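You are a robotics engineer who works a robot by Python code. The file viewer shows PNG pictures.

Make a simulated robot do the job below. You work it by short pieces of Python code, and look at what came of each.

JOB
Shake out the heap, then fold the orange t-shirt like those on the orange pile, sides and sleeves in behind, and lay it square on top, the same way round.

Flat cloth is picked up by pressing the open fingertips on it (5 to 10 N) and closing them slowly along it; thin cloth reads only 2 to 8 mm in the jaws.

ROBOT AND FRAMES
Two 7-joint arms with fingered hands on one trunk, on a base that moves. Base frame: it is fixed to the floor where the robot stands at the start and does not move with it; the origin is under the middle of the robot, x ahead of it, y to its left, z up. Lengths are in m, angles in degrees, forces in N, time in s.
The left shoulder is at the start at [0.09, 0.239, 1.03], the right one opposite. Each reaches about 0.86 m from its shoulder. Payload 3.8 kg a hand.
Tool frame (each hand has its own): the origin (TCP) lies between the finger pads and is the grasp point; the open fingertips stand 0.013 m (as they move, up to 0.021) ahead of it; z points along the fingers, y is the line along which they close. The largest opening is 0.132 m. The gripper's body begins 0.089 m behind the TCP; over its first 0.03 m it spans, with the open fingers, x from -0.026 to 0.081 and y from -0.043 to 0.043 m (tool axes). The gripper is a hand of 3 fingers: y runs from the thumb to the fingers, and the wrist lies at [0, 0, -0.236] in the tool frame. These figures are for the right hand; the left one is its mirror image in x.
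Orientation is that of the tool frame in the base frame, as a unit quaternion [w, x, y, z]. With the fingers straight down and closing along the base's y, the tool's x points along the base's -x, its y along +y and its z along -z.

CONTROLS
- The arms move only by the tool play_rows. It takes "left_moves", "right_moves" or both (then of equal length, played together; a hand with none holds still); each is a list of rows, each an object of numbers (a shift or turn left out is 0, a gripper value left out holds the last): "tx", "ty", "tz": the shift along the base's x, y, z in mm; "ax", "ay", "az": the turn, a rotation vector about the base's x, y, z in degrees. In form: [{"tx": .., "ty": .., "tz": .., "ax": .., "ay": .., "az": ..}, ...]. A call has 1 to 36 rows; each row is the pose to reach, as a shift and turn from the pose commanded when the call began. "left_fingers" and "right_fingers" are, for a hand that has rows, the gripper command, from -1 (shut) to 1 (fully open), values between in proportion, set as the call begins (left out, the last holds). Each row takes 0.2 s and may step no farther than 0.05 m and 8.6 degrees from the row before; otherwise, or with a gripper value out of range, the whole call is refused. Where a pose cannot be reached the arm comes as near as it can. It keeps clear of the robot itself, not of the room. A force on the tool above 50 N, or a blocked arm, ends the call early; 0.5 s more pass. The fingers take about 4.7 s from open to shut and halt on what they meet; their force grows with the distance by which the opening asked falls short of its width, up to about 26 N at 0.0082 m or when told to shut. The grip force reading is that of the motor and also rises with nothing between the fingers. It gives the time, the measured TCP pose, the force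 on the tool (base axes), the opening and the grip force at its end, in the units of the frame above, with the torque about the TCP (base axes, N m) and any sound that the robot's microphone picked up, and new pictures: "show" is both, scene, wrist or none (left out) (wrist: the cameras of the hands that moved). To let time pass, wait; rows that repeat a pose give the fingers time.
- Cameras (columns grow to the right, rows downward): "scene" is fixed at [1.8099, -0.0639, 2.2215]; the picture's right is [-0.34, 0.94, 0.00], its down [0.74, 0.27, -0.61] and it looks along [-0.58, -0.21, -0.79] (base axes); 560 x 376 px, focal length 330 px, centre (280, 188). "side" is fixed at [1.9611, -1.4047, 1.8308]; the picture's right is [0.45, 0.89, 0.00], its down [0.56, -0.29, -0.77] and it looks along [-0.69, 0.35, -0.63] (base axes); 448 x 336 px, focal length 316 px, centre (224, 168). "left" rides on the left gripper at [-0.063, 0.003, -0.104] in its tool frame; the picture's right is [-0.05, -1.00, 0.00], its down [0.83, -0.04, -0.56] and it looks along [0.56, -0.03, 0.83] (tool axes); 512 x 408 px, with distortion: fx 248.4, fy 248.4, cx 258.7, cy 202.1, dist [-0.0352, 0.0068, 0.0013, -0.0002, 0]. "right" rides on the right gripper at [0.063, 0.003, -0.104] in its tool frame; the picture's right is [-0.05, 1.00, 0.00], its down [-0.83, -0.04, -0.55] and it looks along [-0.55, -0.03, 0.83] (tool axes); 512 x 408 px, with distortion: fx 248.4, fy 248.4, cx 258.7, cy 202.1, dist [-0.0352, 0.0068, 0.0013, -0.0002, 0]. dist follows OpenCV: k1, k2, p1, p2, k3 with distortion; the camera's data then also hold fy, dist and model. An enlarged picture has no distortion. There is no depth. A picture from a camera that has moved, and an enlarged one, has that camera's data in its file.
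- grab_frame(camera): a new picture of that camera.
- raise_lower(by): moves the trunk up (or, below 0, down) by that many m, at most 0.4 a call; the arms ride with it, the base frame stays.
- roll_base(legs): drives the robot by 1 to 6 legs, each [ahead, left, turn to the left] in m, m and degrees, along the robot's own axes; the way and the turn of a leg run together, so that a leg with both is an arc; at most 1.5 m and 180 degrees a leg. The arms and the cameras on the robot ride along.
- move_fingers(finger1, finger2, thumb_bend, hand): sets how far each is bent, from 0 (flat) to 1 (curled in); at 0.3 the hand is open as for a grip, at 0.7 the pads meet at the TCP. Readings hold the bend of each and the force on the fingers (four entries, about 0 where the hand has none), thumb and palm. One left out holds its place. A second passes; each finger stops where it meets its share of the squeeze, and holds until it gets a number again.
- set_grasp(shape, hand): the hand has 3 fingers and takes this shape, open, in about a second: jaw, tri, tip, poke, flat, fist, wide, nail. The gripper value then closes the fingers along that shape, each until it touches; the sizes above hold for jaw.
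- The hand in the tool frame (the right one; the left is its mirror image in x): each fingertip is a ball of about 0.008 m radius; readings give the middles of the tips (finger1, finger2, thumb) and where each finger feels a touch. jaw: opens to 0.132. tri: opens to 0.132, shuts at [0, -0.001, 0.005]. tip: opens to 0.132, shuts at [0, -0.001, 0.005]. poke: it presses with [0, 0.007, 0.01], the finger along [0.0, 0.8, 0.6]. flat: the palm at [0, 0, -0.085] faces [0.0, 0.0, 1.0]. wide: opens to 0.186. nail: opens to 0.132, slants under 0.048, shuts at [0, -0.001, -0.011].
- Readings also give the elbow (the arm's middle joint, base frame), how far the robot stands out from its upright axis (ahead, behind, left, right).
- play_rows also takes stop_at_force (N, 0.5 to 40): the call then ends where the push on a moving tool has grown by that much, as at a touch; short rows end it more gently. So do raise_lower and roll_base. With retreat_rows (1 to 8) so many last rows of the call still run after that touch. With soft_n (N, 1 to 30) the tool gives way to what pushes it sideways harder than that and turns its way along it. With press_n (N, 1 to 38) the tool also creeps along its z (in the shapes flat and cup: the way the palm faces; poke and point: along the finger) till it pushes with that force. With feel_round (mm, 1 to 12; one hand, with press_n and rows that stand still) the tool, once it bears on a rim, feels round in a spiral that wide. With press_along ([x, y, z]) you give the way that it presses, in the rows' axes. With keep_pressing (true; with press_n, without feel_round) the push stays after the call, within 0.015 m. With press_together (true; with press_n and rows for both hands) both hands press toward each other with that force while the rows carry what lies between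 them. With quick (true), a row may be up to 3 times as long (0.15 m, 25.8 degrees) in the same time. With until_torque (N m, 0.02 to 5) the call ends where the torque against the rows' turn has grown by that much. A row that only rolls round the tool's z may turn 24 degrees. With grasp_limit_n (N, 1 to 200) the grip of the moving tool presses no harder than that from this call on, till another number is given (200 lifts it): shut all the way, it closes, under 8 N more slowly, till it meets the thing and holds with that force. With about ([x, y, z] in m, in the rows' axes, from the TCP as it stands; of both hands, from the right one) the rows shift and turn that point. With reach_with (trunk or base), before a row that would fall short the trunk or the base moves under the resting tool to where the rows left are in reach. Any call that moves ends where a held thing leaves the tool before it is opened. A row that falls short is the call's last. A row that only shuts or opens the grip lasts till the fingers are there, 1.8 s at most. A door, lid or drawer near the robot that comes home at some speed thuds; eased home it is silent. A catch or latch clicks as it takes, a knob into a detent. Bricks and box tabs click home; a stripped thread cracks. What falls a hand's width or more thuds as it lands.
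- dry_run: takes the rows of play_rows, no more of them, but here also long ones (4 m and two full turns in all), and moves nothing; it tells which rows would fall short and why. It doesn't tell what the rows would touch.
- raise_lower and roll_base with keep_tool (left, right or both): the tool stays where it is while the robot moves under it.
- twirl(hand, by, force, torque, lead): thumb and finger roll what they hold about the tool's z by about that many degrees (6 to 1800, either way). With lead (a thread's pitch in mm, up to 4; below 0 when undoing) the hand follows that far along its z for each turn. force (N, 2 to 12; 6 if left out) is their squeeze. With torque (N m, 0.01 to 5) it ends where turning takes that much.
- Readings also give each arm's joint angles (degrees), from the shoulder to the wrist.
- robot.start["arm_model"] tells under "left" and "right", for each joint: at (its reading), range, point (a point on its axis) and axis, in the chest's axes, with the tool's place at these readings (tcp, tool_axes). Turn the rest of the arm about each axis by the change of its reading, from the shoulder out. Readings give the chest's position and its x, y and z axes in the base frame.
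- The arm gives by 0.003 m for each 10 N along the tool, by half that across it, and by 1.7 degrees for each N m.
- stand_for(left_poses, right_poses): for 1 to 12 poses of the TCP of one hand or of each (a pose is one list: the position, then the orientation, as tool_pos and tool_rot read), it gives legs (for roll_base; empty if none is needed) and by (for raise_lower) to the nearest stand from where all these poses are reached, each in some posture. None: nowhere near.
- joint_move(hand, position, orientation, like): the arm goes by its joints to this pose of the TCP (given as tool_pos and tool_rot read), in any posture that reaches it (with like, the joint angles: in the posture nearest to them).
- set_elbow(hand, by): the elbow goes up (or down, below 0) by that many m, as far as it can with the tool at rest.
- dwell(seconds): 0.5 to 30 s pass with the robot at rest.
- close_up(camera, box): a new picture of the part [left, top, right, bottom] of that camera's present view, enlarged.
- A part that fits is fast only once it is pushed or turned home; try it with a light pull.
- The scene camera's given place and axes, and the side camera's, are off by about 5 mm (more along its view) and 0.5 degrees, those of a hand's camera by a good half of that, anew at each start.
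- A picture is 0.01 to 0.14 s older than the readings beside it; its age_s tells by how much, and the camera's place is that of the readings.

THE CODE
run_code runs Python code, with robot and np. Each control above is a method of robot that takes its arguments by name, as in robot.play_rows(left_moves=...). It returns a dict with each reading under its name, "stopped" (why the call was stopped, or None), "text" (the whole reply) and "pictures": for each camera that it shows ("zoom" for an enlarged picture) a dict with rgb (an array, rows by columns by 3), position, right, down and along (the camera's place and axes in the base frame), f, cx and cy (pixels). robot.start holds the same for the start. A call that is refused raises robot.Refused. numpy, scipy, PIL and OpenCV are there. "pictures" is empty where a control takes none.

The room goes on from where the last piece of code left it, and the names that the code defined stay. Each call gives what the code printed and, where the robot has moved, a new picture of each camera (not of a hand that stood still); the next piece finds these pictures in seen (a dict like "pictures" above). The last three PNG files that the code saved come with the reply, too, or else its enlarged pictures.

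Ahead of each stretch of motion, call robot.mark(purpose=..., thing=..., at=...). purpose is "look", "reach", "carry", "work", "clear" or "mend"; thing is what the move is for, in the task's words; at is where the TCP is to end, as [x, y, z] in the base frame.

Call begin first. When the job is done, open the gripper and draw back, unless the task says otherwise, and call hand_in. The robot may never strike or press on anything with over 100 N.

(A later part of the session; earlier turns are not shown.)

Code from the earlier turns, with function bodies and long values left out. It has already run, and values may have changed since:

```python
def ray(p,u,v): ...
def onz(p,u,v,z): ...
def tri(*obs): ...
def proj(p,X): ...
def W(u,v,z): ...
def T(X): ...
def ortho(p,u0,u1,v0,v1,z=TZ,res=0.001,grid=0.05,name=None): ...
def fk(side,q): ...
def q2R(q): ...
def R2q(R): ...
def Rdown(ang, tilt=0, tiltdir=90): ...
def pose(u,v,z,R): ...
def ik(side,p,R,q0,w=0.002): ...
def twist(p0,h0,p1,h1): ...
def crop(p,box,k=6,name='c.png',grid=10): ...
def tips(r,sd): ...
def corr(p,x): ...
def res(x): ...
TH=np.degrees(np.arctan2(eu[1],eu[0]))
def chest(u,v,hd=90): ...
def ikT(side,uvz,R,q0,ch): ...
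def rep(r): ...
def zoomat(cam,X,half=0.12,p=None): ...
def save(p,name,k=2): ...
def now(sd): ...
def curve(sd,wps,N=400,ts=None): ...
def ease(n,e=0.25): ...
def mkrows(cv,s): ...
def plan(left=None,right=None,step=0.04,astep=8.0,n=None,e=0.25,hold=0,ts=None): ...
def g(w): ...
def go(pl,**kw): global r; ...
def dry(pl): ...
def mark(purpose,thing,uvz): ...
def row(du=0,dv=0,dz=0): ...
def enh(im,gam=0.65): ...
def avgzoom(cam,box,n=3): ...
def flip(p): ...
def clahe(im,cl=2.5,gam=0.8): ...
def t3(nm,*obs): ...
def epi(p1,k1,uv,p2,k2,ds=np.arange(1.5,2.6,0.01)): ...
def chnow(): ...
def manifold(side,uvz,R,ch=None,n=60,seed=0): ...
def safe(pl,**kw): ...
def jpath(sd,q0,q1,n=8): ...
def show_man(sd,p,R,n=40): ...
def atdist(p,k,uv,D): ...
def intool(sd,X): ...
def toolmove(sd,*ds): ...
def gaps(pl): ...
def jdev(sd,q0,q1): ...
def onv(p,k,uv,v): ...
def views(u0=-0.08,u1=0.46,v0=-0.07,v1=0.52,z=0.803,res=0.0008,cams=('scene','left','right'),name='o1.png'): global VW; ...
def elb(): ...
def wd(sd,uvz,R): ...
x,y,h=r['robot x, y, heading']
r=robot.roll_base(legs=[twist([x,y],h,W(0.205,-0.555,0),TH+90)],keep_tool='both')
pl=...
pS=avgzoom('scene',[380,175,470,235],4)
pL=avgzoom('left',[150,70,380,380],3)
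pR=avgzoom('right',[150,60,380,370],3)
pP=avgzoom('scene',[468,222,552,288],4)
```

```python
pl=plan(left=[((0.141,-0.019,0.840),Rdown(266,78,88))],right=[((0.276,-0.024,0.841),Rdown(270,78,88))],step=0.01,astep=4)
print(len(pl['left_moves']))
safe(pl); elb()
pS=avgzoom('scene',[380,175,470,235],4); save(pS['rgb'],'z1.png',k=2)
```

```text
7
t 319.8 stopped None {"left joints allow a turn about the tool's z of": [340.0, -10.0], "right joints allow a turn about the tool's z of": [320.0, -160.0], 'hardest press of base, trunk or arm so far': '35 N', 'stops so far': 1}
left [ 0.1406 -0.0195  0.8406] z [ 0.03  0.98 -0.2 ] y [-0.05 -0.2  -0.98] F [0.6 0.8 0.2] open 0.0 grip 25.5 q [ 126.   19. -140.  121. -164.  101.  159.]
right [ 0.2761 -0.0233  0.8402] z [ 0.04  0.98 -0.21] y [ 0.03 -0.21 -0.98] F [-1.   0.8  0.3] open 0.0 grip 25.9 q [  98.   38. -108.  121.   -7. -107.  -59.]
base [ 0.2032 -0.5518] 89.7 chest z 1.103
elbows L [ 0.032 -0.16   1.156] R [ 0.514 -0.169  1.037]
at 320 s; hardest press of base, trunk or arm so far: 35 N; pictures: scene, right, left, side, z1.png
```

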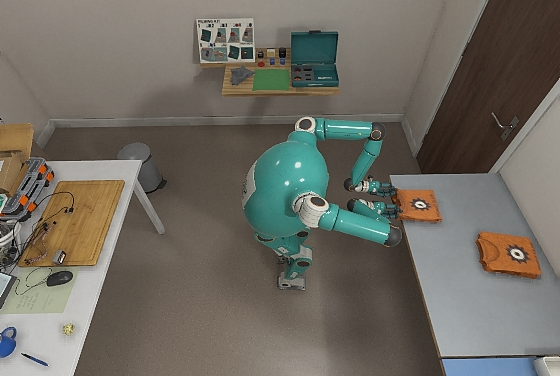

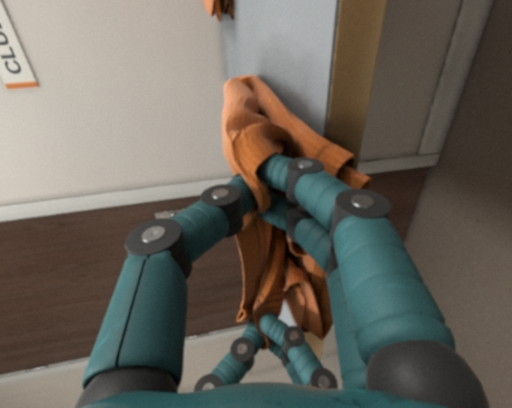

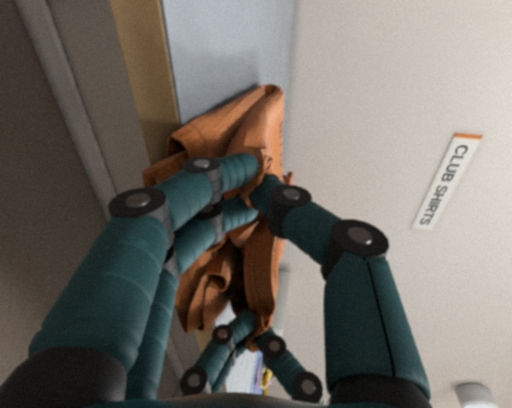

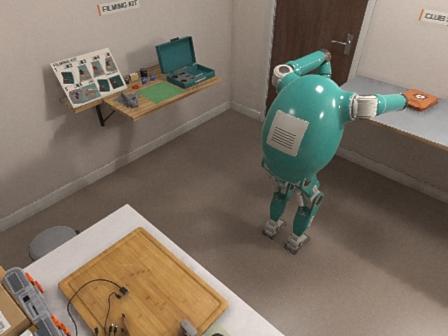

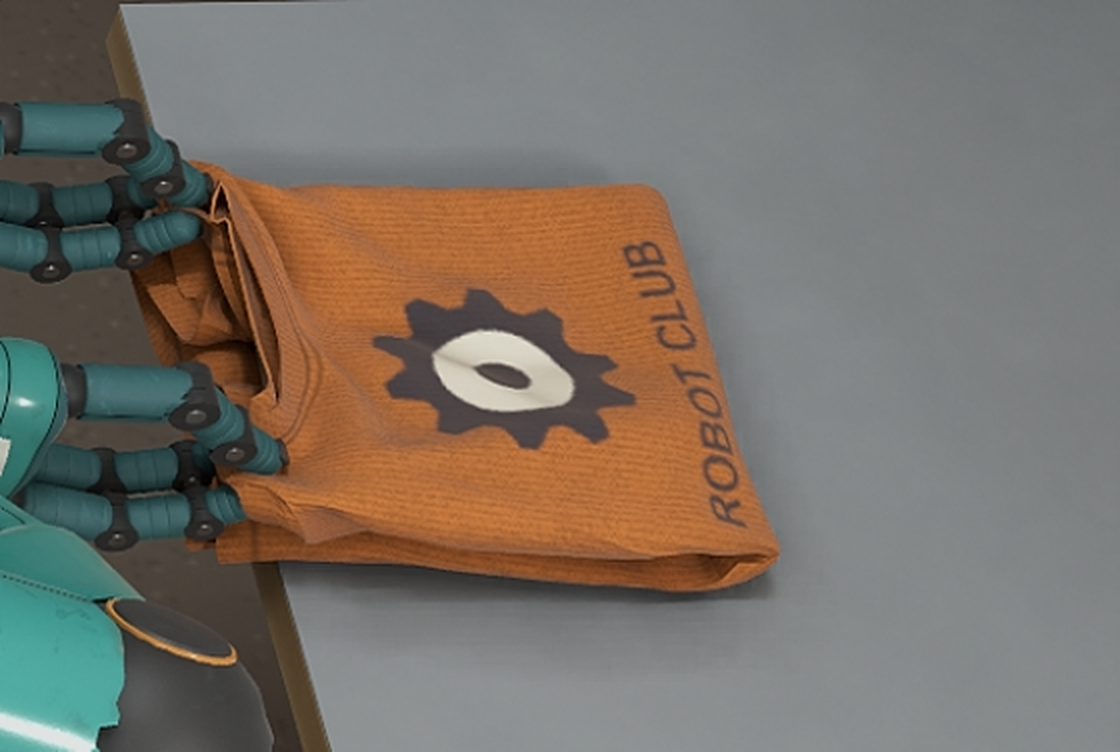

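```python
mark('clear','shoulders of the orange t-shirt',(0.141,-0.07,0.82))
pl=plan(left=[((0.141,-0.021,0.839),Rdown(266,76,88))],right=[((0.276,-0.025,0.839),Rdown(270,76,88))],n=2)
safe(pl,left_fingers=g(0.026),right_fingers=g(0.026))
pl=plan(left=[((0.141,-0.045,0.836),Rdown(267,72,88)),((0.143,-0.075,0.826),Rdown(267,64,88))],right=[((0.275,-0.049,0.835),Rdown(268,72,88)),((0.273,-0.078,0.826),Rdown(267,64,88))],step=0.01,astep=4)
safe(pl); elb()
pS=avgzoom('scene',[380,175,470,235],4); save(pS['rgb'],'z1.png',k=2)
pL=avgzoom('left',[130,70,380,380],3); pR=avgzoom('right',[130,60,380,370],3)
save(pL['rgb'],'z2.png',k=2); save(pR['rgb'],'z3.png',k=2)
```

```text
t 320.9 stopped None {"left joints allow a turn about the tool's z of": [340.0, -10.0], "right joints allow a turn about the tool's z of": [320.0, -160.0], 'hardest press of base, trunk or arm so far': '35 N', 'stops so far': 1}
left [ 0.1409 -0.021   0.8384] z [ 0.03  0.97 -0.25] y [-0.05 -0.24 -0.97] F [0.3 1.  0.3] open 0.0274 grip 0.0 q [ 127.   20. -139.  122. -163.   99.  158.]
right [ 0.2759 -0.0253  0.8389] z [ 0.04  0.97 -0.24] y [ 0.03 -0.24 -0.97] F [-0.3  0.1  0.1] open 0.0274 grip 0.0 q [  98.   38. -108.  122.   -6. -107.  -59.]
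base [ 0.2032 -0.5518] 89.7 chest z 1.1028
t 323.2 stopped None {"left joints allow a turn about the tool's z of": [350.0, -30.0], "right joints allow a turn about the tool's z of": [300.0, -170.0], 'hardest press of base, trunk or arm so far': '35 N', 'stops so far': 1}
left [ 0.1437 -0.0746  0.8263] z [ 0.03  0.9  -0.44] y [-0.03 -0.44 -0.9 ] F [0.4 0.6 0.6] open 0.027 grip 0.1 q [ 128.   24. -132.  131. -157.   96.  156.]
right [ 0.2732 -0.078   0.826 ] z [ 0.03  0.9  -0.44] y [-0.03 -0.44 -0.9 ] F [-0.1  0.4 -0.2] open 0.0266 grip 0.1 q [  96.   39. -102.  132.    4. -109.  -59.]
base [ 0.2032 -0.5518] 89.7 chest z 1.1014
elbows L [ 0.011 -0.159  1.169] R [ 0.524 -0.173  1.029]
at 323 s; hardest press of base, trunk or arm so far: 35 N; pictures: scene, right, left, side, z1.png, z2.png, z3.png
```

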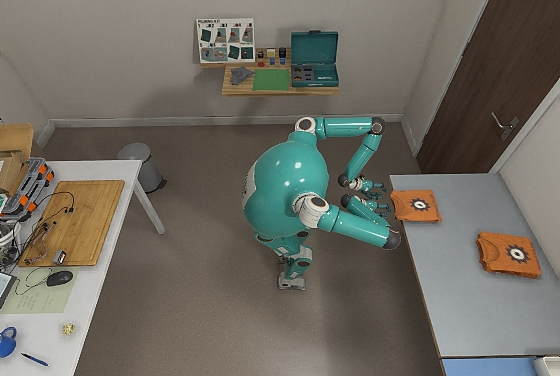

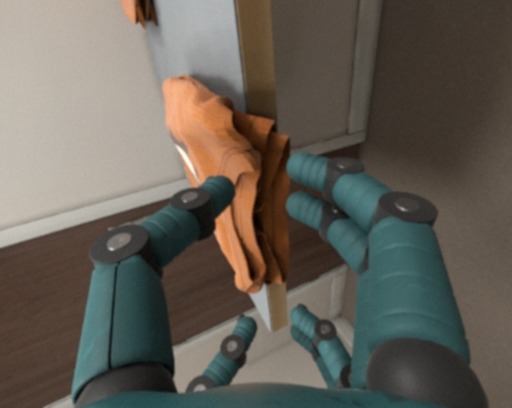

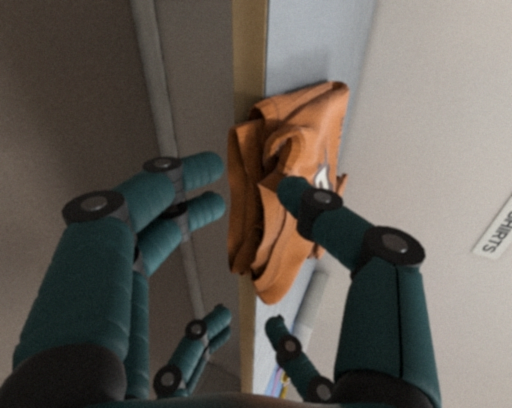

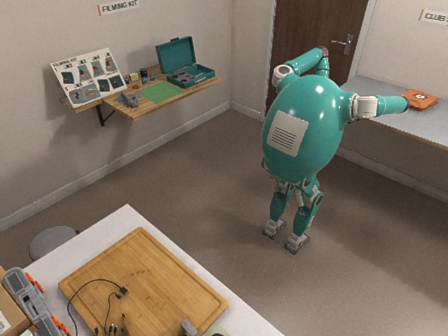

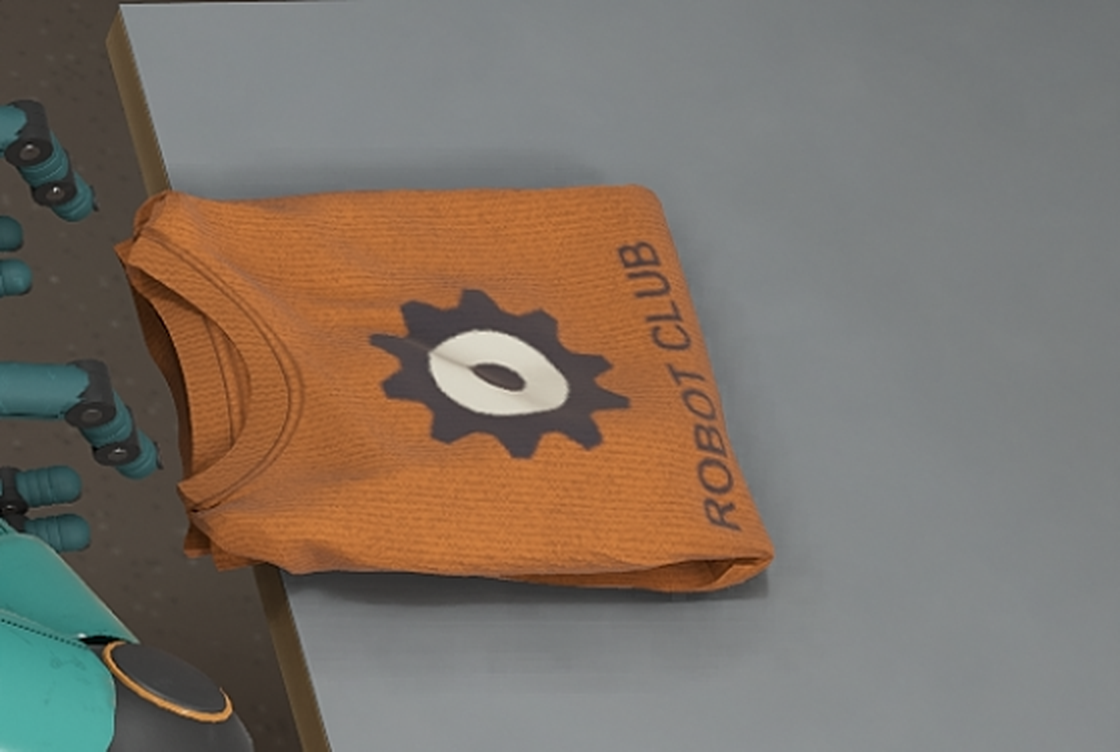

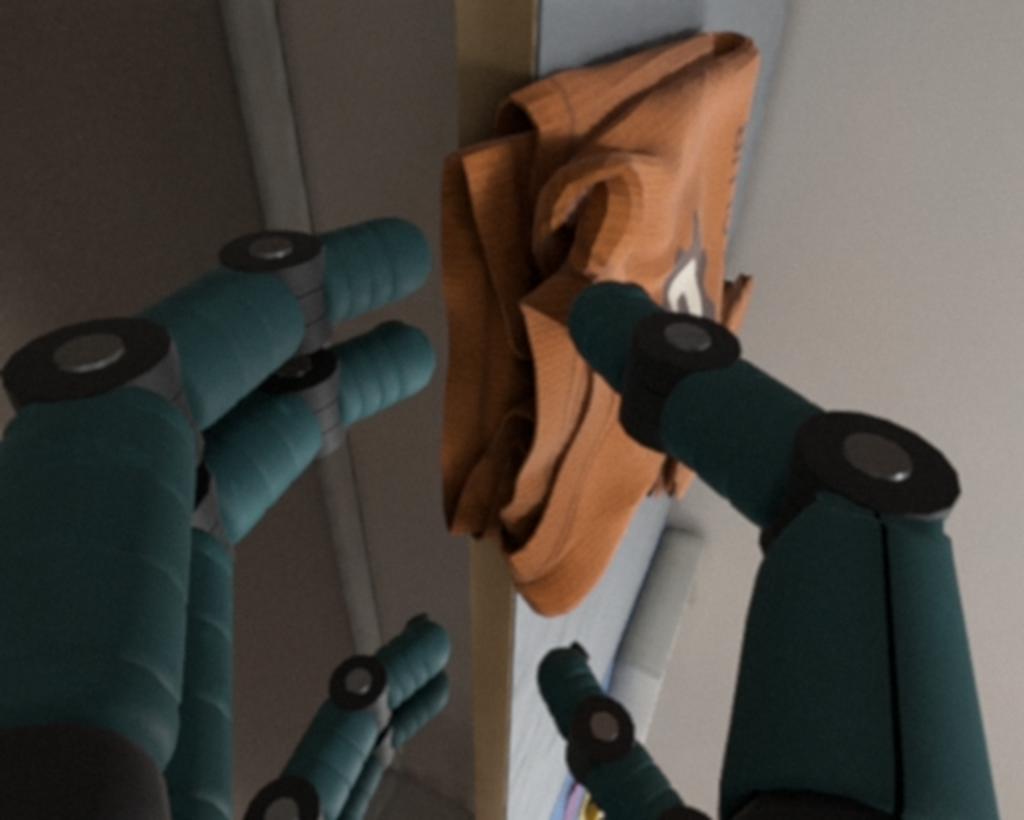

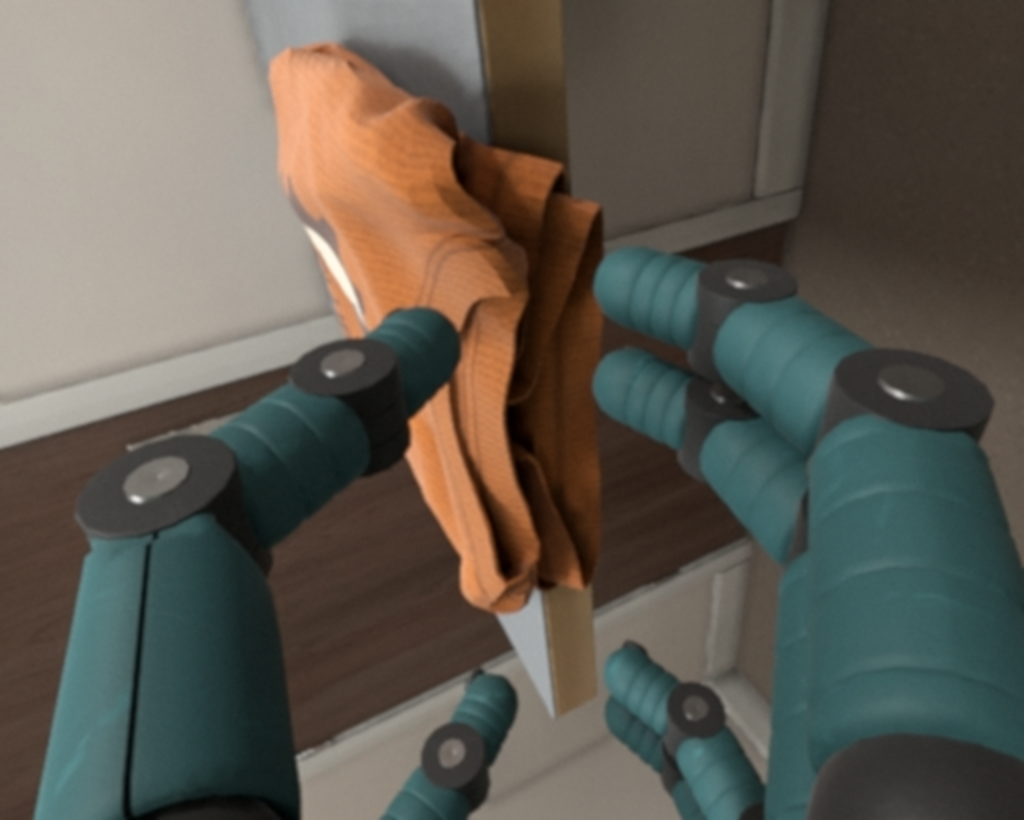

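```python
t3('hem back L',(pL,2,(447,157)),(pR,2,(583,588)))
t3('hem back R',(pL,2,(450,532)),(pR,2,(600,205)),(pS,2,(187,553)))
t3('hem front R',(pR,2,(563,165)),(pS,2,(218,568)))
t3('tip A',(pL,2,(521,303)),(pS,2,(115,248)))
t3('tip B',(pR,2,(522,297)),(pS,2,(178,487)),(pL,2,(503,535)))
t3('fold R',(pR,2,(272,62)),(pS,2,(772,550)))
t3('fold L',(pL,2,(757,45)),(pS,2,(648,188)))
t3('logo',(pL,2,(688,298)),(pS,2,(498,376)))
t3('L corner',(pL,2,(600,152)),(pS,2,(170,192)))
t3('hem front L',(pL,2,(500,105)),(pR,2,(545,588)))
save(ortho(pS,0.06,0.38,-0.08,0.27,0.83,0.0005,0.05),'o1.png',k=1)
print(r['text'].split('left_fingertips')[1][:120])
```

```text
hem back L [ 0.1328 -0.0327  0.7881] [0.0021 0.0021]
hem back R [ 0.2806 -0.0298  0.7798] [0.0024 0.0017 0.0032]
hem front R [ 0.2879 -0.0158  0.7814] [0.0004 0.0004]
tip A [ 0.1567 -0.0434  0.8177] [0.0062 0.0062]
tip B [ 0.2633 -0.0352  0.8055] [0.0017 0.002  0.0017]
fold R [0.3087 0.1881 0.8276] [0.003 0.003]
fold L [0.1343 0.1893 0.8282] [0.0029 0.0029]
logo [0.2297 0.0986 0.8318] [0.0006 0.0006]
L corner [ 0.129  -0.0127  0.8219] [0.0039 0.0039]
hem front L [ 0.1226 -0.0181  0.7965] [0.0032 0.0032]
: [[-0.0119, 0.0206, 0.0053], [0.0127, 0.021, 0.0054], [-0.0003, -0.0219, 0.0041]]
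left_joint angles: [127.5, 23.6, -132
at 323 s; hardest press of base, trunk or arm so far: 35 N; pictures: o1.png
```

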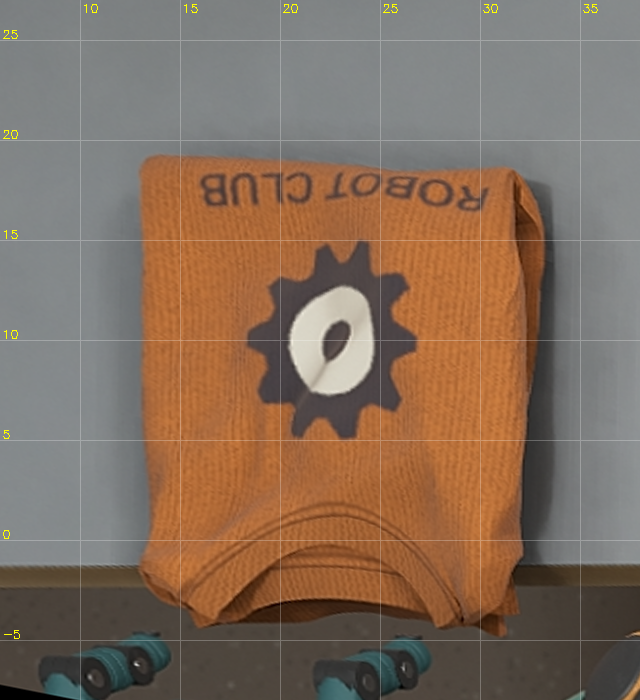

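```python
for nm,pp,px in [('L top edge',pL,(537,10)),('L top edge',pL,(537,70)),('R top edge',pR,(478,10)),('R top edge',pR,(488,135))]:
    print(nm,np.round(T(onz(pp,px[0]/2,px[1]/2,0.797)),4))
mark('reach','open end of the folded orange t-shirt',(0.148,-0.003,0.82))
pl=plan(left=[((0.147,-0.066,0.809),Rdown(268,62,88)),((0.148,-0.045,0.804),Rdown(268,62,88))],right=[((0.272,-0.068,0.809),Rdown(268,62,88)),((0.272,-0.047,0.804),Rdown(268,62,88))],n=9)
safe(pl,left_fingers=g(0.076),right_fingers=g(0.076)); elb()
print(np.round([T(x) for x in tips(r,'left')],4)); print(np.round([T(x) for x in tips(r,'right')],4))
```

```text
L top edge [ 0.1023 -0.0066  0.797 ]
L top edge [ 0.1163 -0.0053  0.797 ]
R top edge [ 0.3265 -0.0029  0.797 ]
R top edge [ 0.2958 -0.0008  0.797 ]
t 325.4 stopped None {"left joints allow a turn about the tool's z of": [340.0, -30.0], "right joints allow a turn about the tool's z of": [290.0, -170.0], 'hardest press of base, trunk or arm so far': '35 N', 'stops so far': 1}
left [ 0.1474 -0.0452  0.8041] z [ 0.03  0.88 -0.47] y [-0.02 -0.47 -0.88] F [0.4 0.4 0.4] open 0.0752 grip 0.1 q [ 124.   27. -131.  124. -160.   90.  151.]
right [ 0.272  -0.0471  0.8049] z [ 0.03  0.88 -0.47] y [-0.02 -0.47 -0.88] F [-0.2  0.4  0.1] open 0.0749 grip 0.0 q [  96.   40. -101.  125.    6. -101.  -61.]
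base [ 0.2032 -0.5518] 89.7 chest z 1.1018
elbows L [-0.011 -0.154  1.153] R [ 0.528 -0.174  1.03 ]
[[ 0.1342 -0.0602  0.7611]
 [ 0.159  -0.0634  0.76  ]
 [ 0.148  -0.0195  0.8439]]
[[ 0.284  -0.0643  0.7625]
 [ 0.2602 -0.0625  0.7627]
 [ 0.2731 -0.0211  0.8451]]
at 325 s; hardest press of base, trunk or arm so far: 35 N; pictures: scene, right, left, side
```

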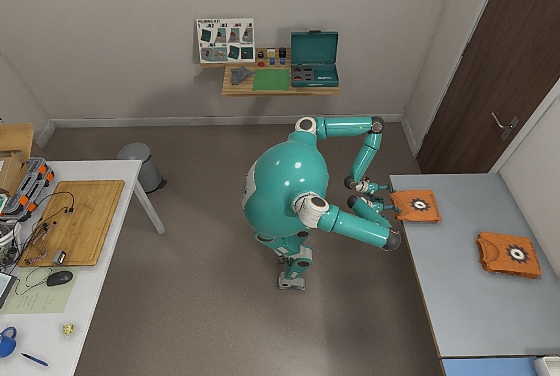

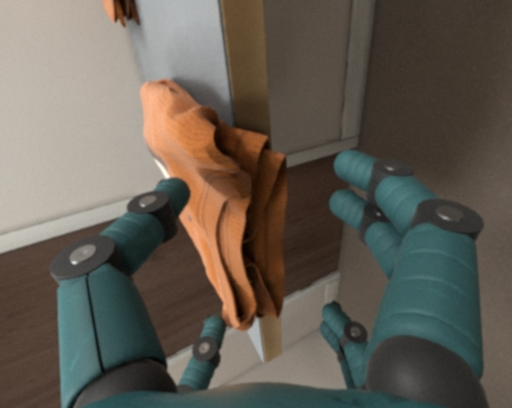

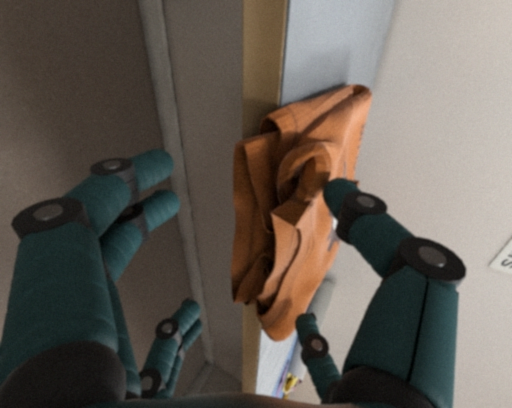

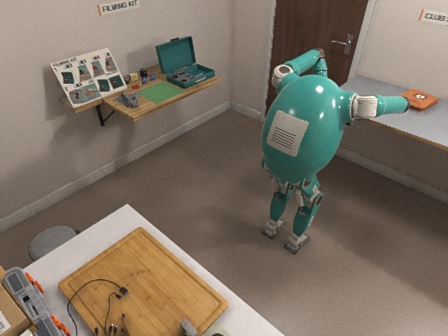

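```python
pl=plan(left=[((0.149,0.002,0.8055),None)],right=[((0.273,0.0045,0.805),None)],n=6)
safe(pl); elb()
print(np.round([T(x) for x in tips(r,'left')],4)); print(np.round([T(x) for x in tips(r,'right')],4))
pL=avgzoom('left',[110,70,380,380],2); pR=avgzoom('right',[130,60,400,380],2)
save(pL['rgb'],'z2.png',k=2); save(pR['rgb'],'z3.png',k=2)
```

```text
t 327.1 stopped None {"left joints allow a turn about the tool's z of": [340.0, -30.0], "right joints allow a turn about the tool's z of": [290.0, -160.0], 'hardest press of base, trunk or arm so far': '35 N', 'stops so far': 1}
left [0.1488 0.002  0.8048] z [ 0.03  0.88 -0.47] y [-0.02 -0.47 -0.88] F [0.2 0.5 0.4] open 0.0752 grip 0.1 q [ 124.   30. -130.  117. -161.   82.  146.]
right [0.2726 0.0045 0.8036] z [ 0.03  0.88 -0.47] y [-0.02 -0.47 -0.88] F [-0.1  0.3  0.1] open 0.0749 grip 0.1 q [  98.   42. -100.  117.    8.  -91.  -63.]
base [ 0.2032 -0.5518] 89.7 chest z 1.1009
elbows L [-0.027 -0.155  1.157] R [ 0.532 -0.172  1.044]
[[ 0.1357 -0.013   0.7618]
 [ 0.1605 -0.0163  0.7607]
 [ 0.1495  0.0277  0.8446]]
[[ 0.2846 -0.0127  0.7612]
 [ 0.2608 -0.0109  0.7614]
 [ 0.2737  0.0307  0.8437]]
at 327 s; hardest press of base, trunk or arm so far: 35 N; pictures: scene, right, left, side, z2.png, z3.png
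```

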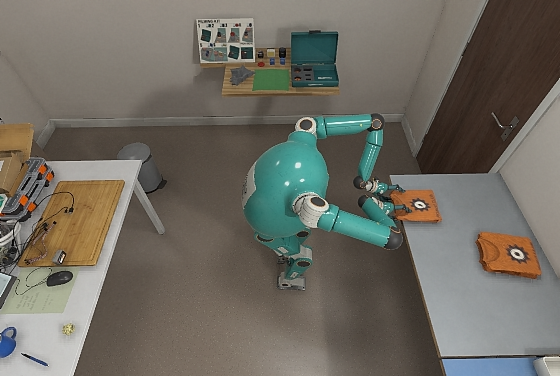

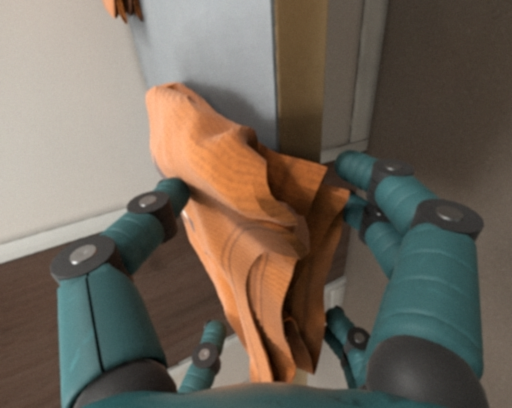

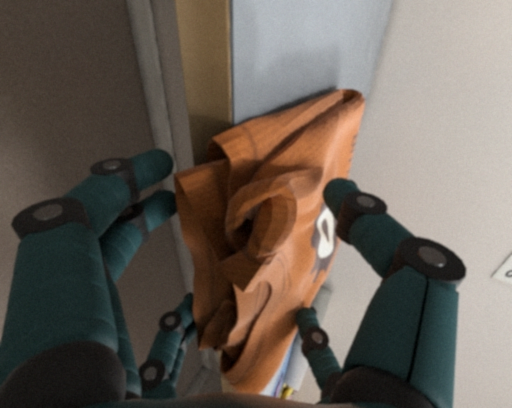

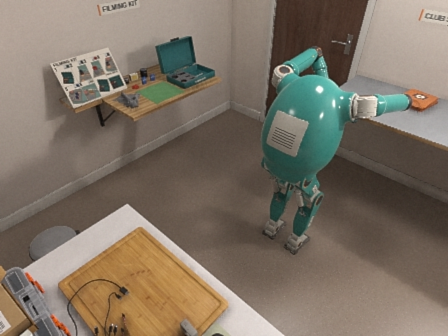

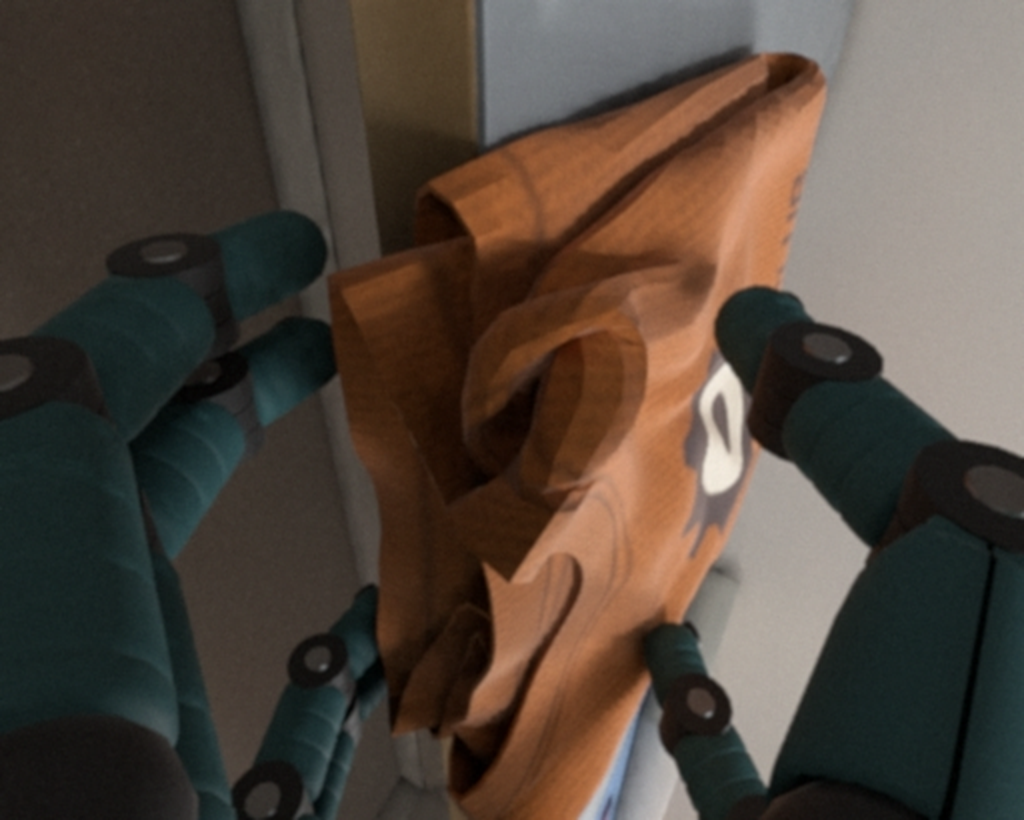

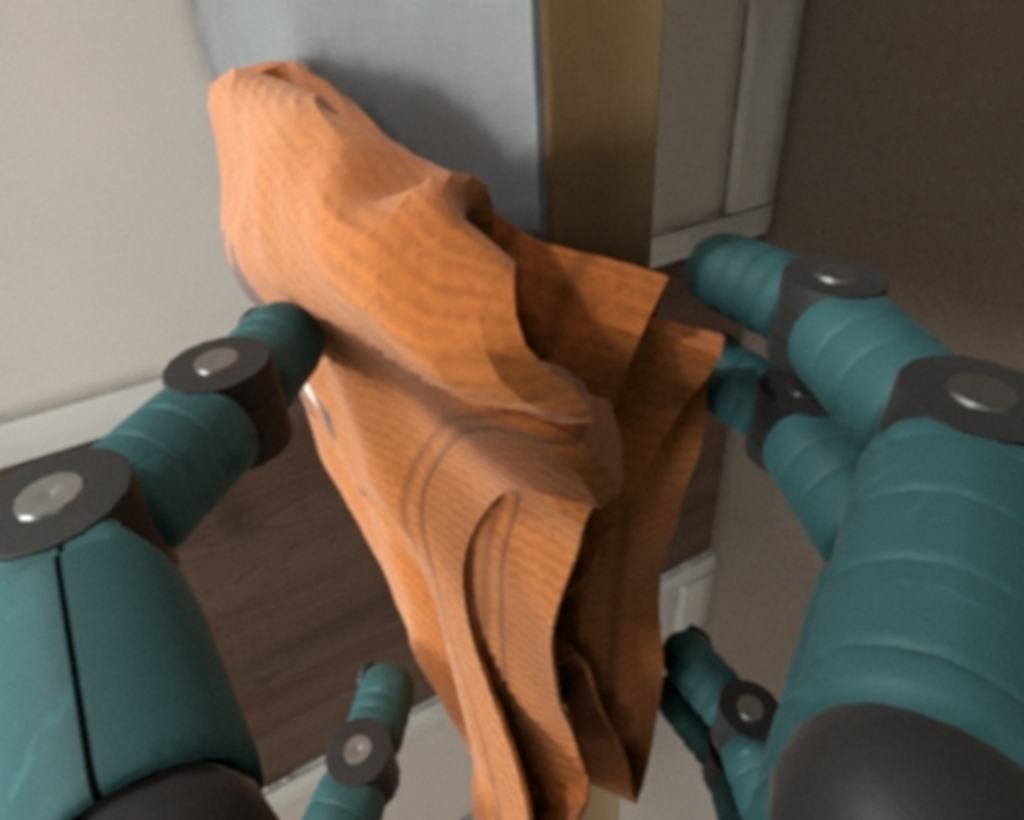

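```python
pl=plan(left=[((0.149,-0.003,0.818),None),((0.149,-0.002,0.835),None)],right=[((0.273,-0.0005,0.818),None),((0.273,0.0,0.835),None)],n=7,e=0.1)
safe(pl,left_fingers=g(0.042),right_fingers=g(0.042))
print(np.round([T(x) for x in tips(r,'left')],4)); print(np.round([T(x) for x in tips(r,'right')],4))
pL=avgzoom('left',[110,70,380,380],2); pR=avgzoom('right',[130,60,400,380],2)
save(pL['rgb'],'z2.png',k=2); save(pR['rgb'],'z3.png',k=2)
```

```text
t 329.3 stopped None {"left joints allow a turn about the tool's z of": [340.0, -40.0], "right joints allow a turn about the tool's z of": [290.0, -160.0], 'hardest press of base, trunk or arm so far': '35 N', 'stops so far': 1}
left [ 0.1492 -0.0019  0.8359] z [ 0.03  0.88 -0.47] y [-0.02 -0.47 -0.88] F [0.3 0.5 0.2] open 0.0418 grip 0.1 q [ 128.   32. -129.  121. -158.   82.  145.]
right [ 0.2734 -0.0001  0.836 ] z [ 0.03  0.88 -0.47] y [-0.02 -0.47 -0.88] F [-0.4 -0.  -0.1] open 0.0187 grip 0.2 q [101.  44. -98. 121.  11. -94. -64.]
base [ 0.2032 -0.5518] 89.7 chest z 1.0997
[[ 0.1372 -0.0097  0.8086]
 [ 0.1602 -0.0112  0.8087]
 [ 0.1503  0.0152  0.8604]]
[[ 0.2855 -0.0049  0.8196]
 [ 0.2608 -0.0033  0.8186]
 [ 0.2741  0.0119  0.8494]]
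at 330 s; hardest press of base, trunk or arm so far: 35 N; pictures: scene, right, left, side, z2.png, z3.png
```

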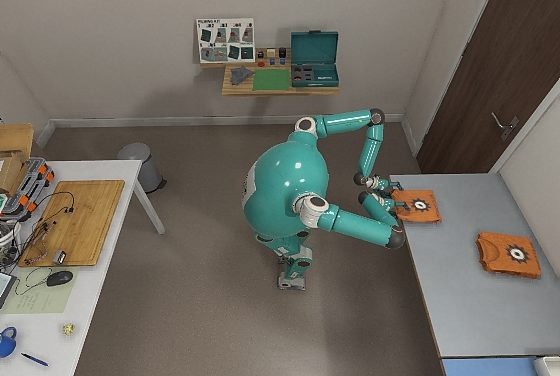

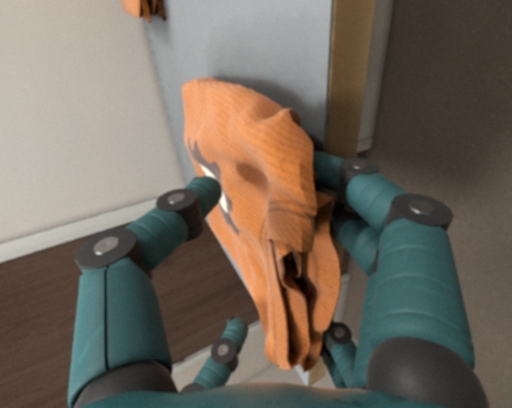

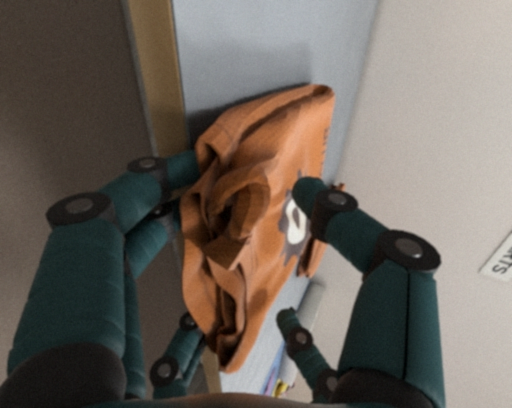

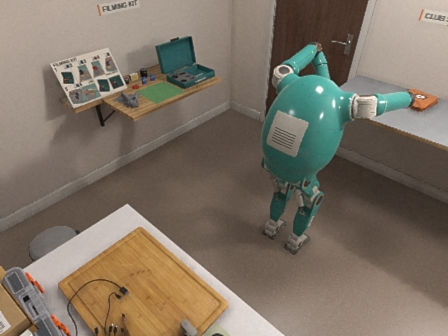

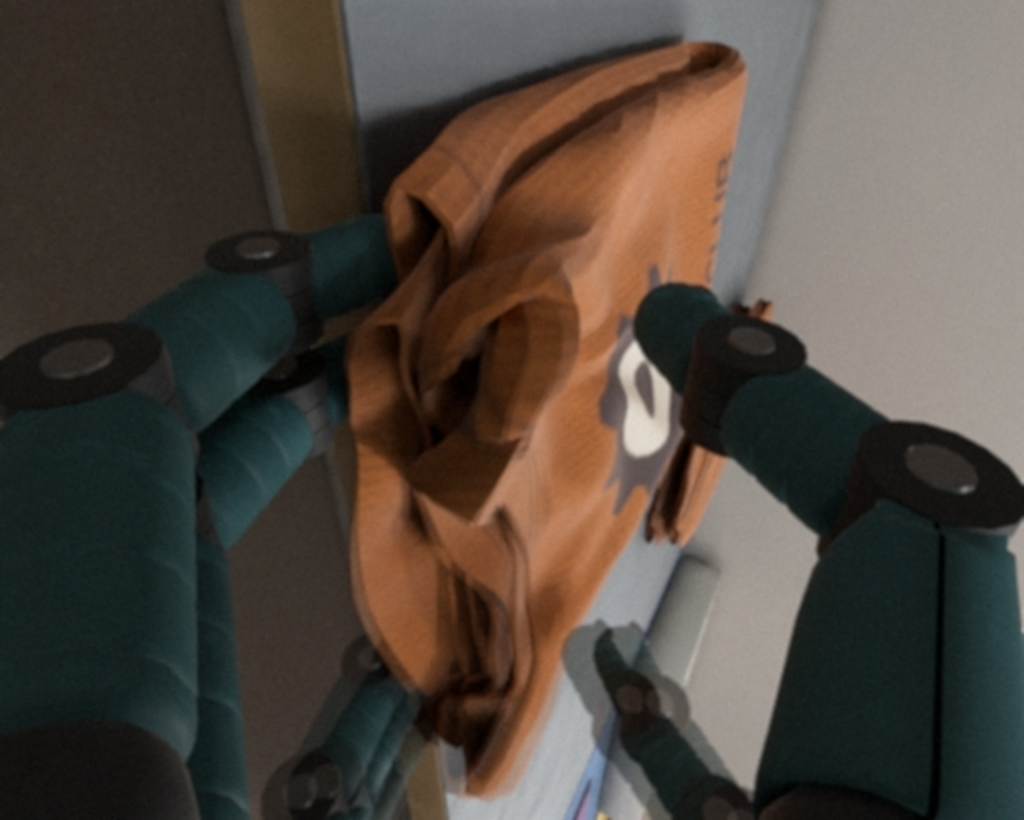

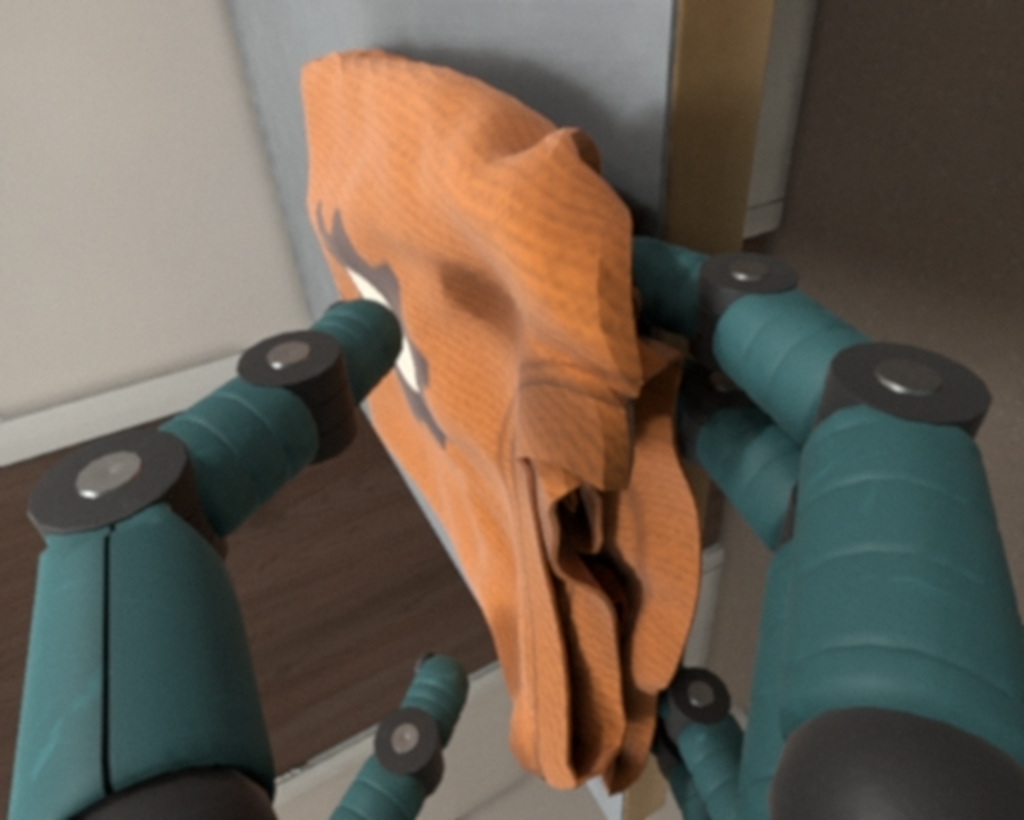

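```python
pl=plan(left=[((0.149,0.006,0.834),None),((0.149,0.003,0.824),None)],right=[((0.273,0.008,0.834),None),((0.273,0.005,0.824),None)],n=8,hold=3)
safe(pl,left_fingers=-1,right_fingers=-1)
pL=avgzoom('left',[110,70,380,380],2); pR=avgzoom('right',[130,60,400,380],2)
save(pL['rgb'],'z2.png',k=2); save(pR['rgb'],'z3.png',k=2)
pS=avgzoom('scene',[380,175,470,235],3); save(pS['rgb'],'z1.png',k=2)
```

```text
t 332.4 stopped None {"left joints allow a turn about the tool's z of": [340.0, -40.0], "right joints allow a turn about the tool's z of": [290.0, -160.0], 'hardest press of base, trunk or arm so far': '35 N', 'stops so far': 1}
left [0.1494 0.003  0.8236] z [ 0.03  0.88 -0.47] y [-0.02 -0.47 -0.88] F [0.6 0.3 0.6] open 0.0 grip 26.2 q [ 126.   32. -129.  119. -160.   81.  145.]
right [0.2727 0.0052 0.8239] z [ 0.03  0.88 -0.47] y [-0.02 -0.47 -0.88] F [-0.8  0.5  0.5] open 0.0 grip 26.8 q [100.  43. -98. 119.  10. -92. -64.]
base [ 0.2032 -0.5518] 89.7 chest z 1.0997
at 333 s; hardest press of base, trunk or arm so far: 35 N; pictures: scene, right, left, side, z2.png, z3.png, z1.png
```

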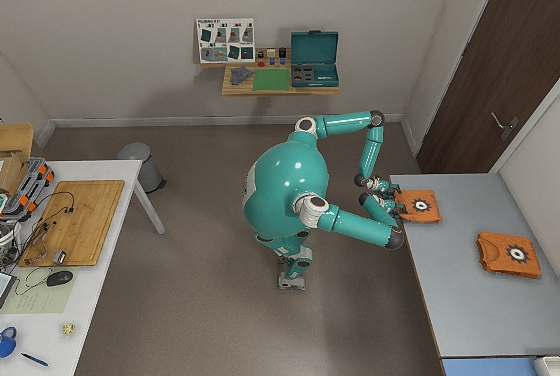

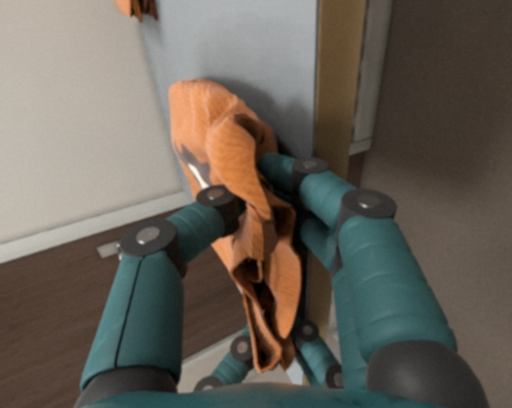

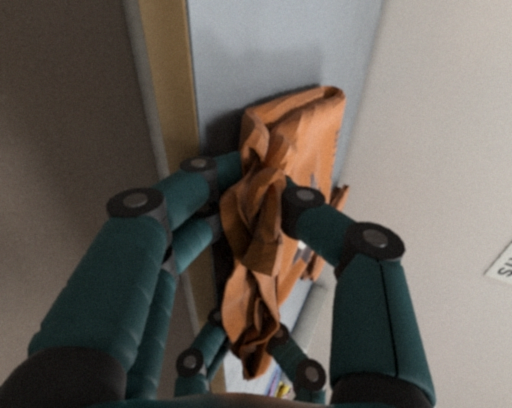

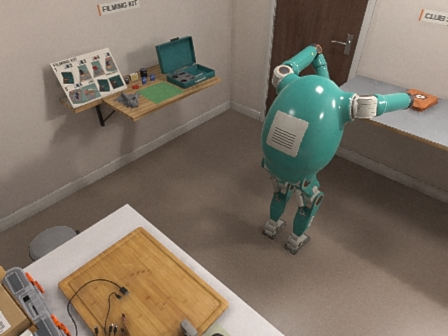

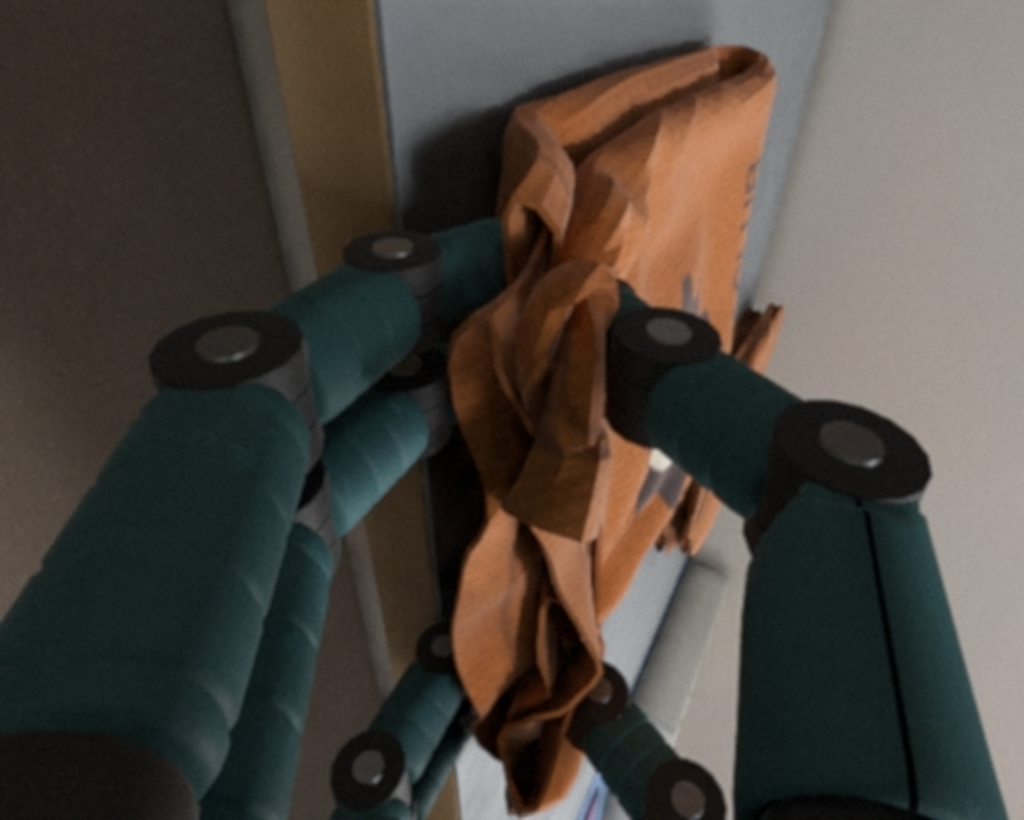

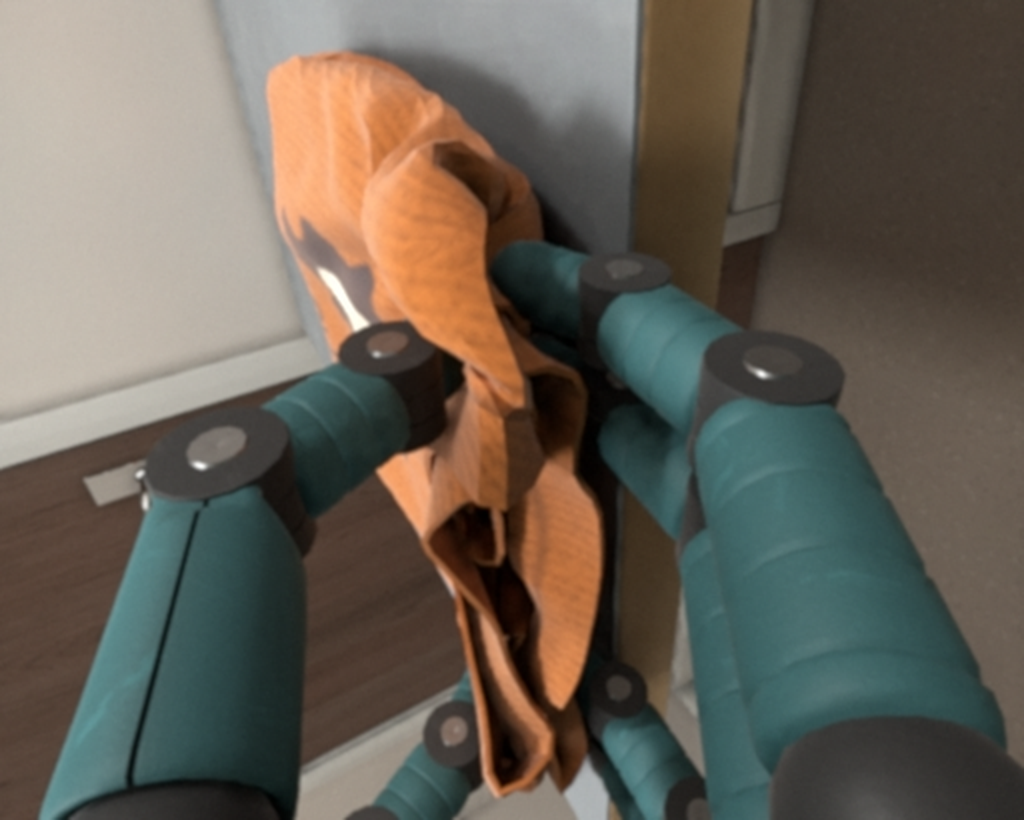

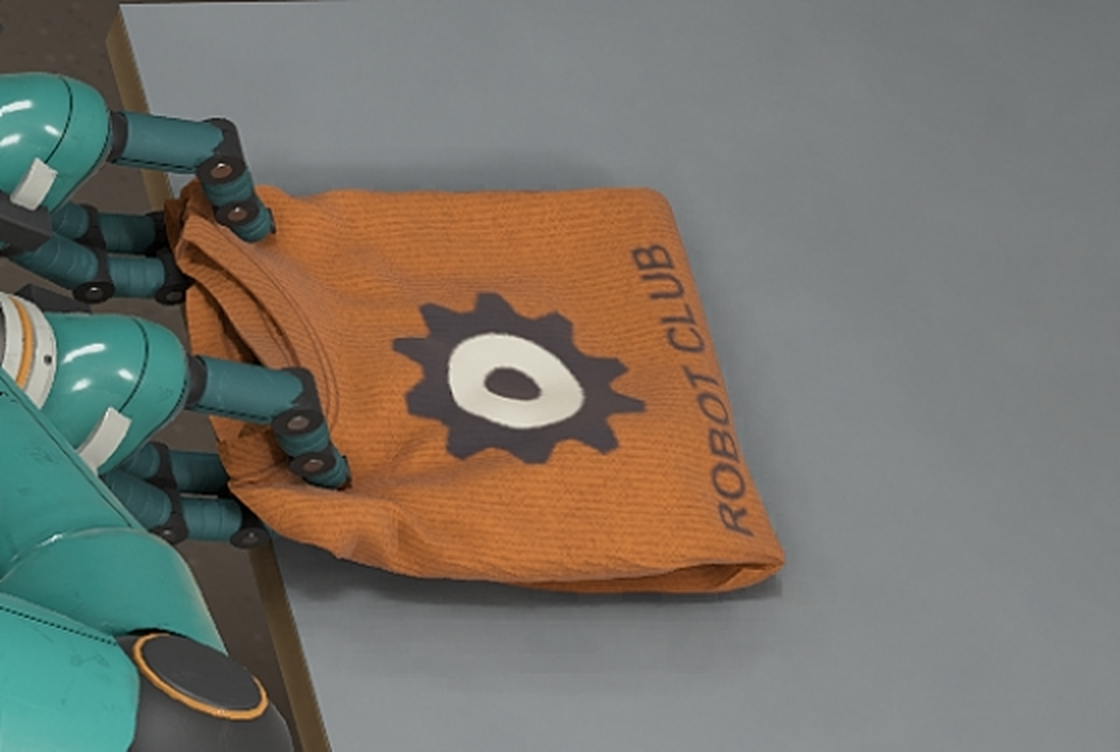

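```python
save(ortho(pS,0.06,0.38,-0.08,0.27,0.83,0.0005,0.05),'o1.png',k=1)
mark('carry','folded orange t-shirt onto the orange pile',(0.43,0.364,0.862))
pl=plan(left=[((0.150,0.012,0.870),Rdown(268,56,88)),((0.153,0.055,0.945),Rdown(268,44,88))],right=[((0.274,0.014,0.870),Rdown(268,56,88)),((0.277,0.057,0.945),Rdown(268,44,88))],step=0.018,astep=5)
safe(pl); elb()
pL=avgzoom('left',[130,0,380,300],2); pR=avgzoom('right',[130,0,380,300],2)
save(np.hstack([pL['rgb'],pR['rgb']]),'z2.png',k=1)
pS=avgzoom('scene',[380,165,470,235],3); save(pS['rgb'],'z1.png',k=2)
```

```text
t 335.1 stopped None {"left joints allow a turn about the tool's z of": [290.0, -120.0], "right joints allow a turn about the tool's z of": [350.0, -110.0], 'hardest press of base, trunk or arm so far': '35 N', 'stops so far': 1}
left [0.1528 0.0552 0.945 ] z [ 0.02  0.69 -0.72] y [-0.02 -0.72 -0.69] F [0.7 0.5 0.3] open 0.0 grip 26.1 q [ 146.   44. -124.  109. -118.   50.  109.]
right [0.2773 0.0576 0.9452] z [ 0.02  0.69 -0.72] y [-0.03 -0.72 -0.69] F [-0.7  0.5 -0.3] open 0.0 grip 25.8 q [115.  53. -83. 110.  52. -79. -88.]
base [ 0.2032 -0.5518] 89.7 chest z 1.1015
elbows L [-0.073 -0.207  1.293] R [ 0.559 -0.179  1.158]
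at 335 s; hardest press of base, trunk or arm so far: 35 N; pictures: scene, right, left, side, o1.png, z2.png, z1.png
```

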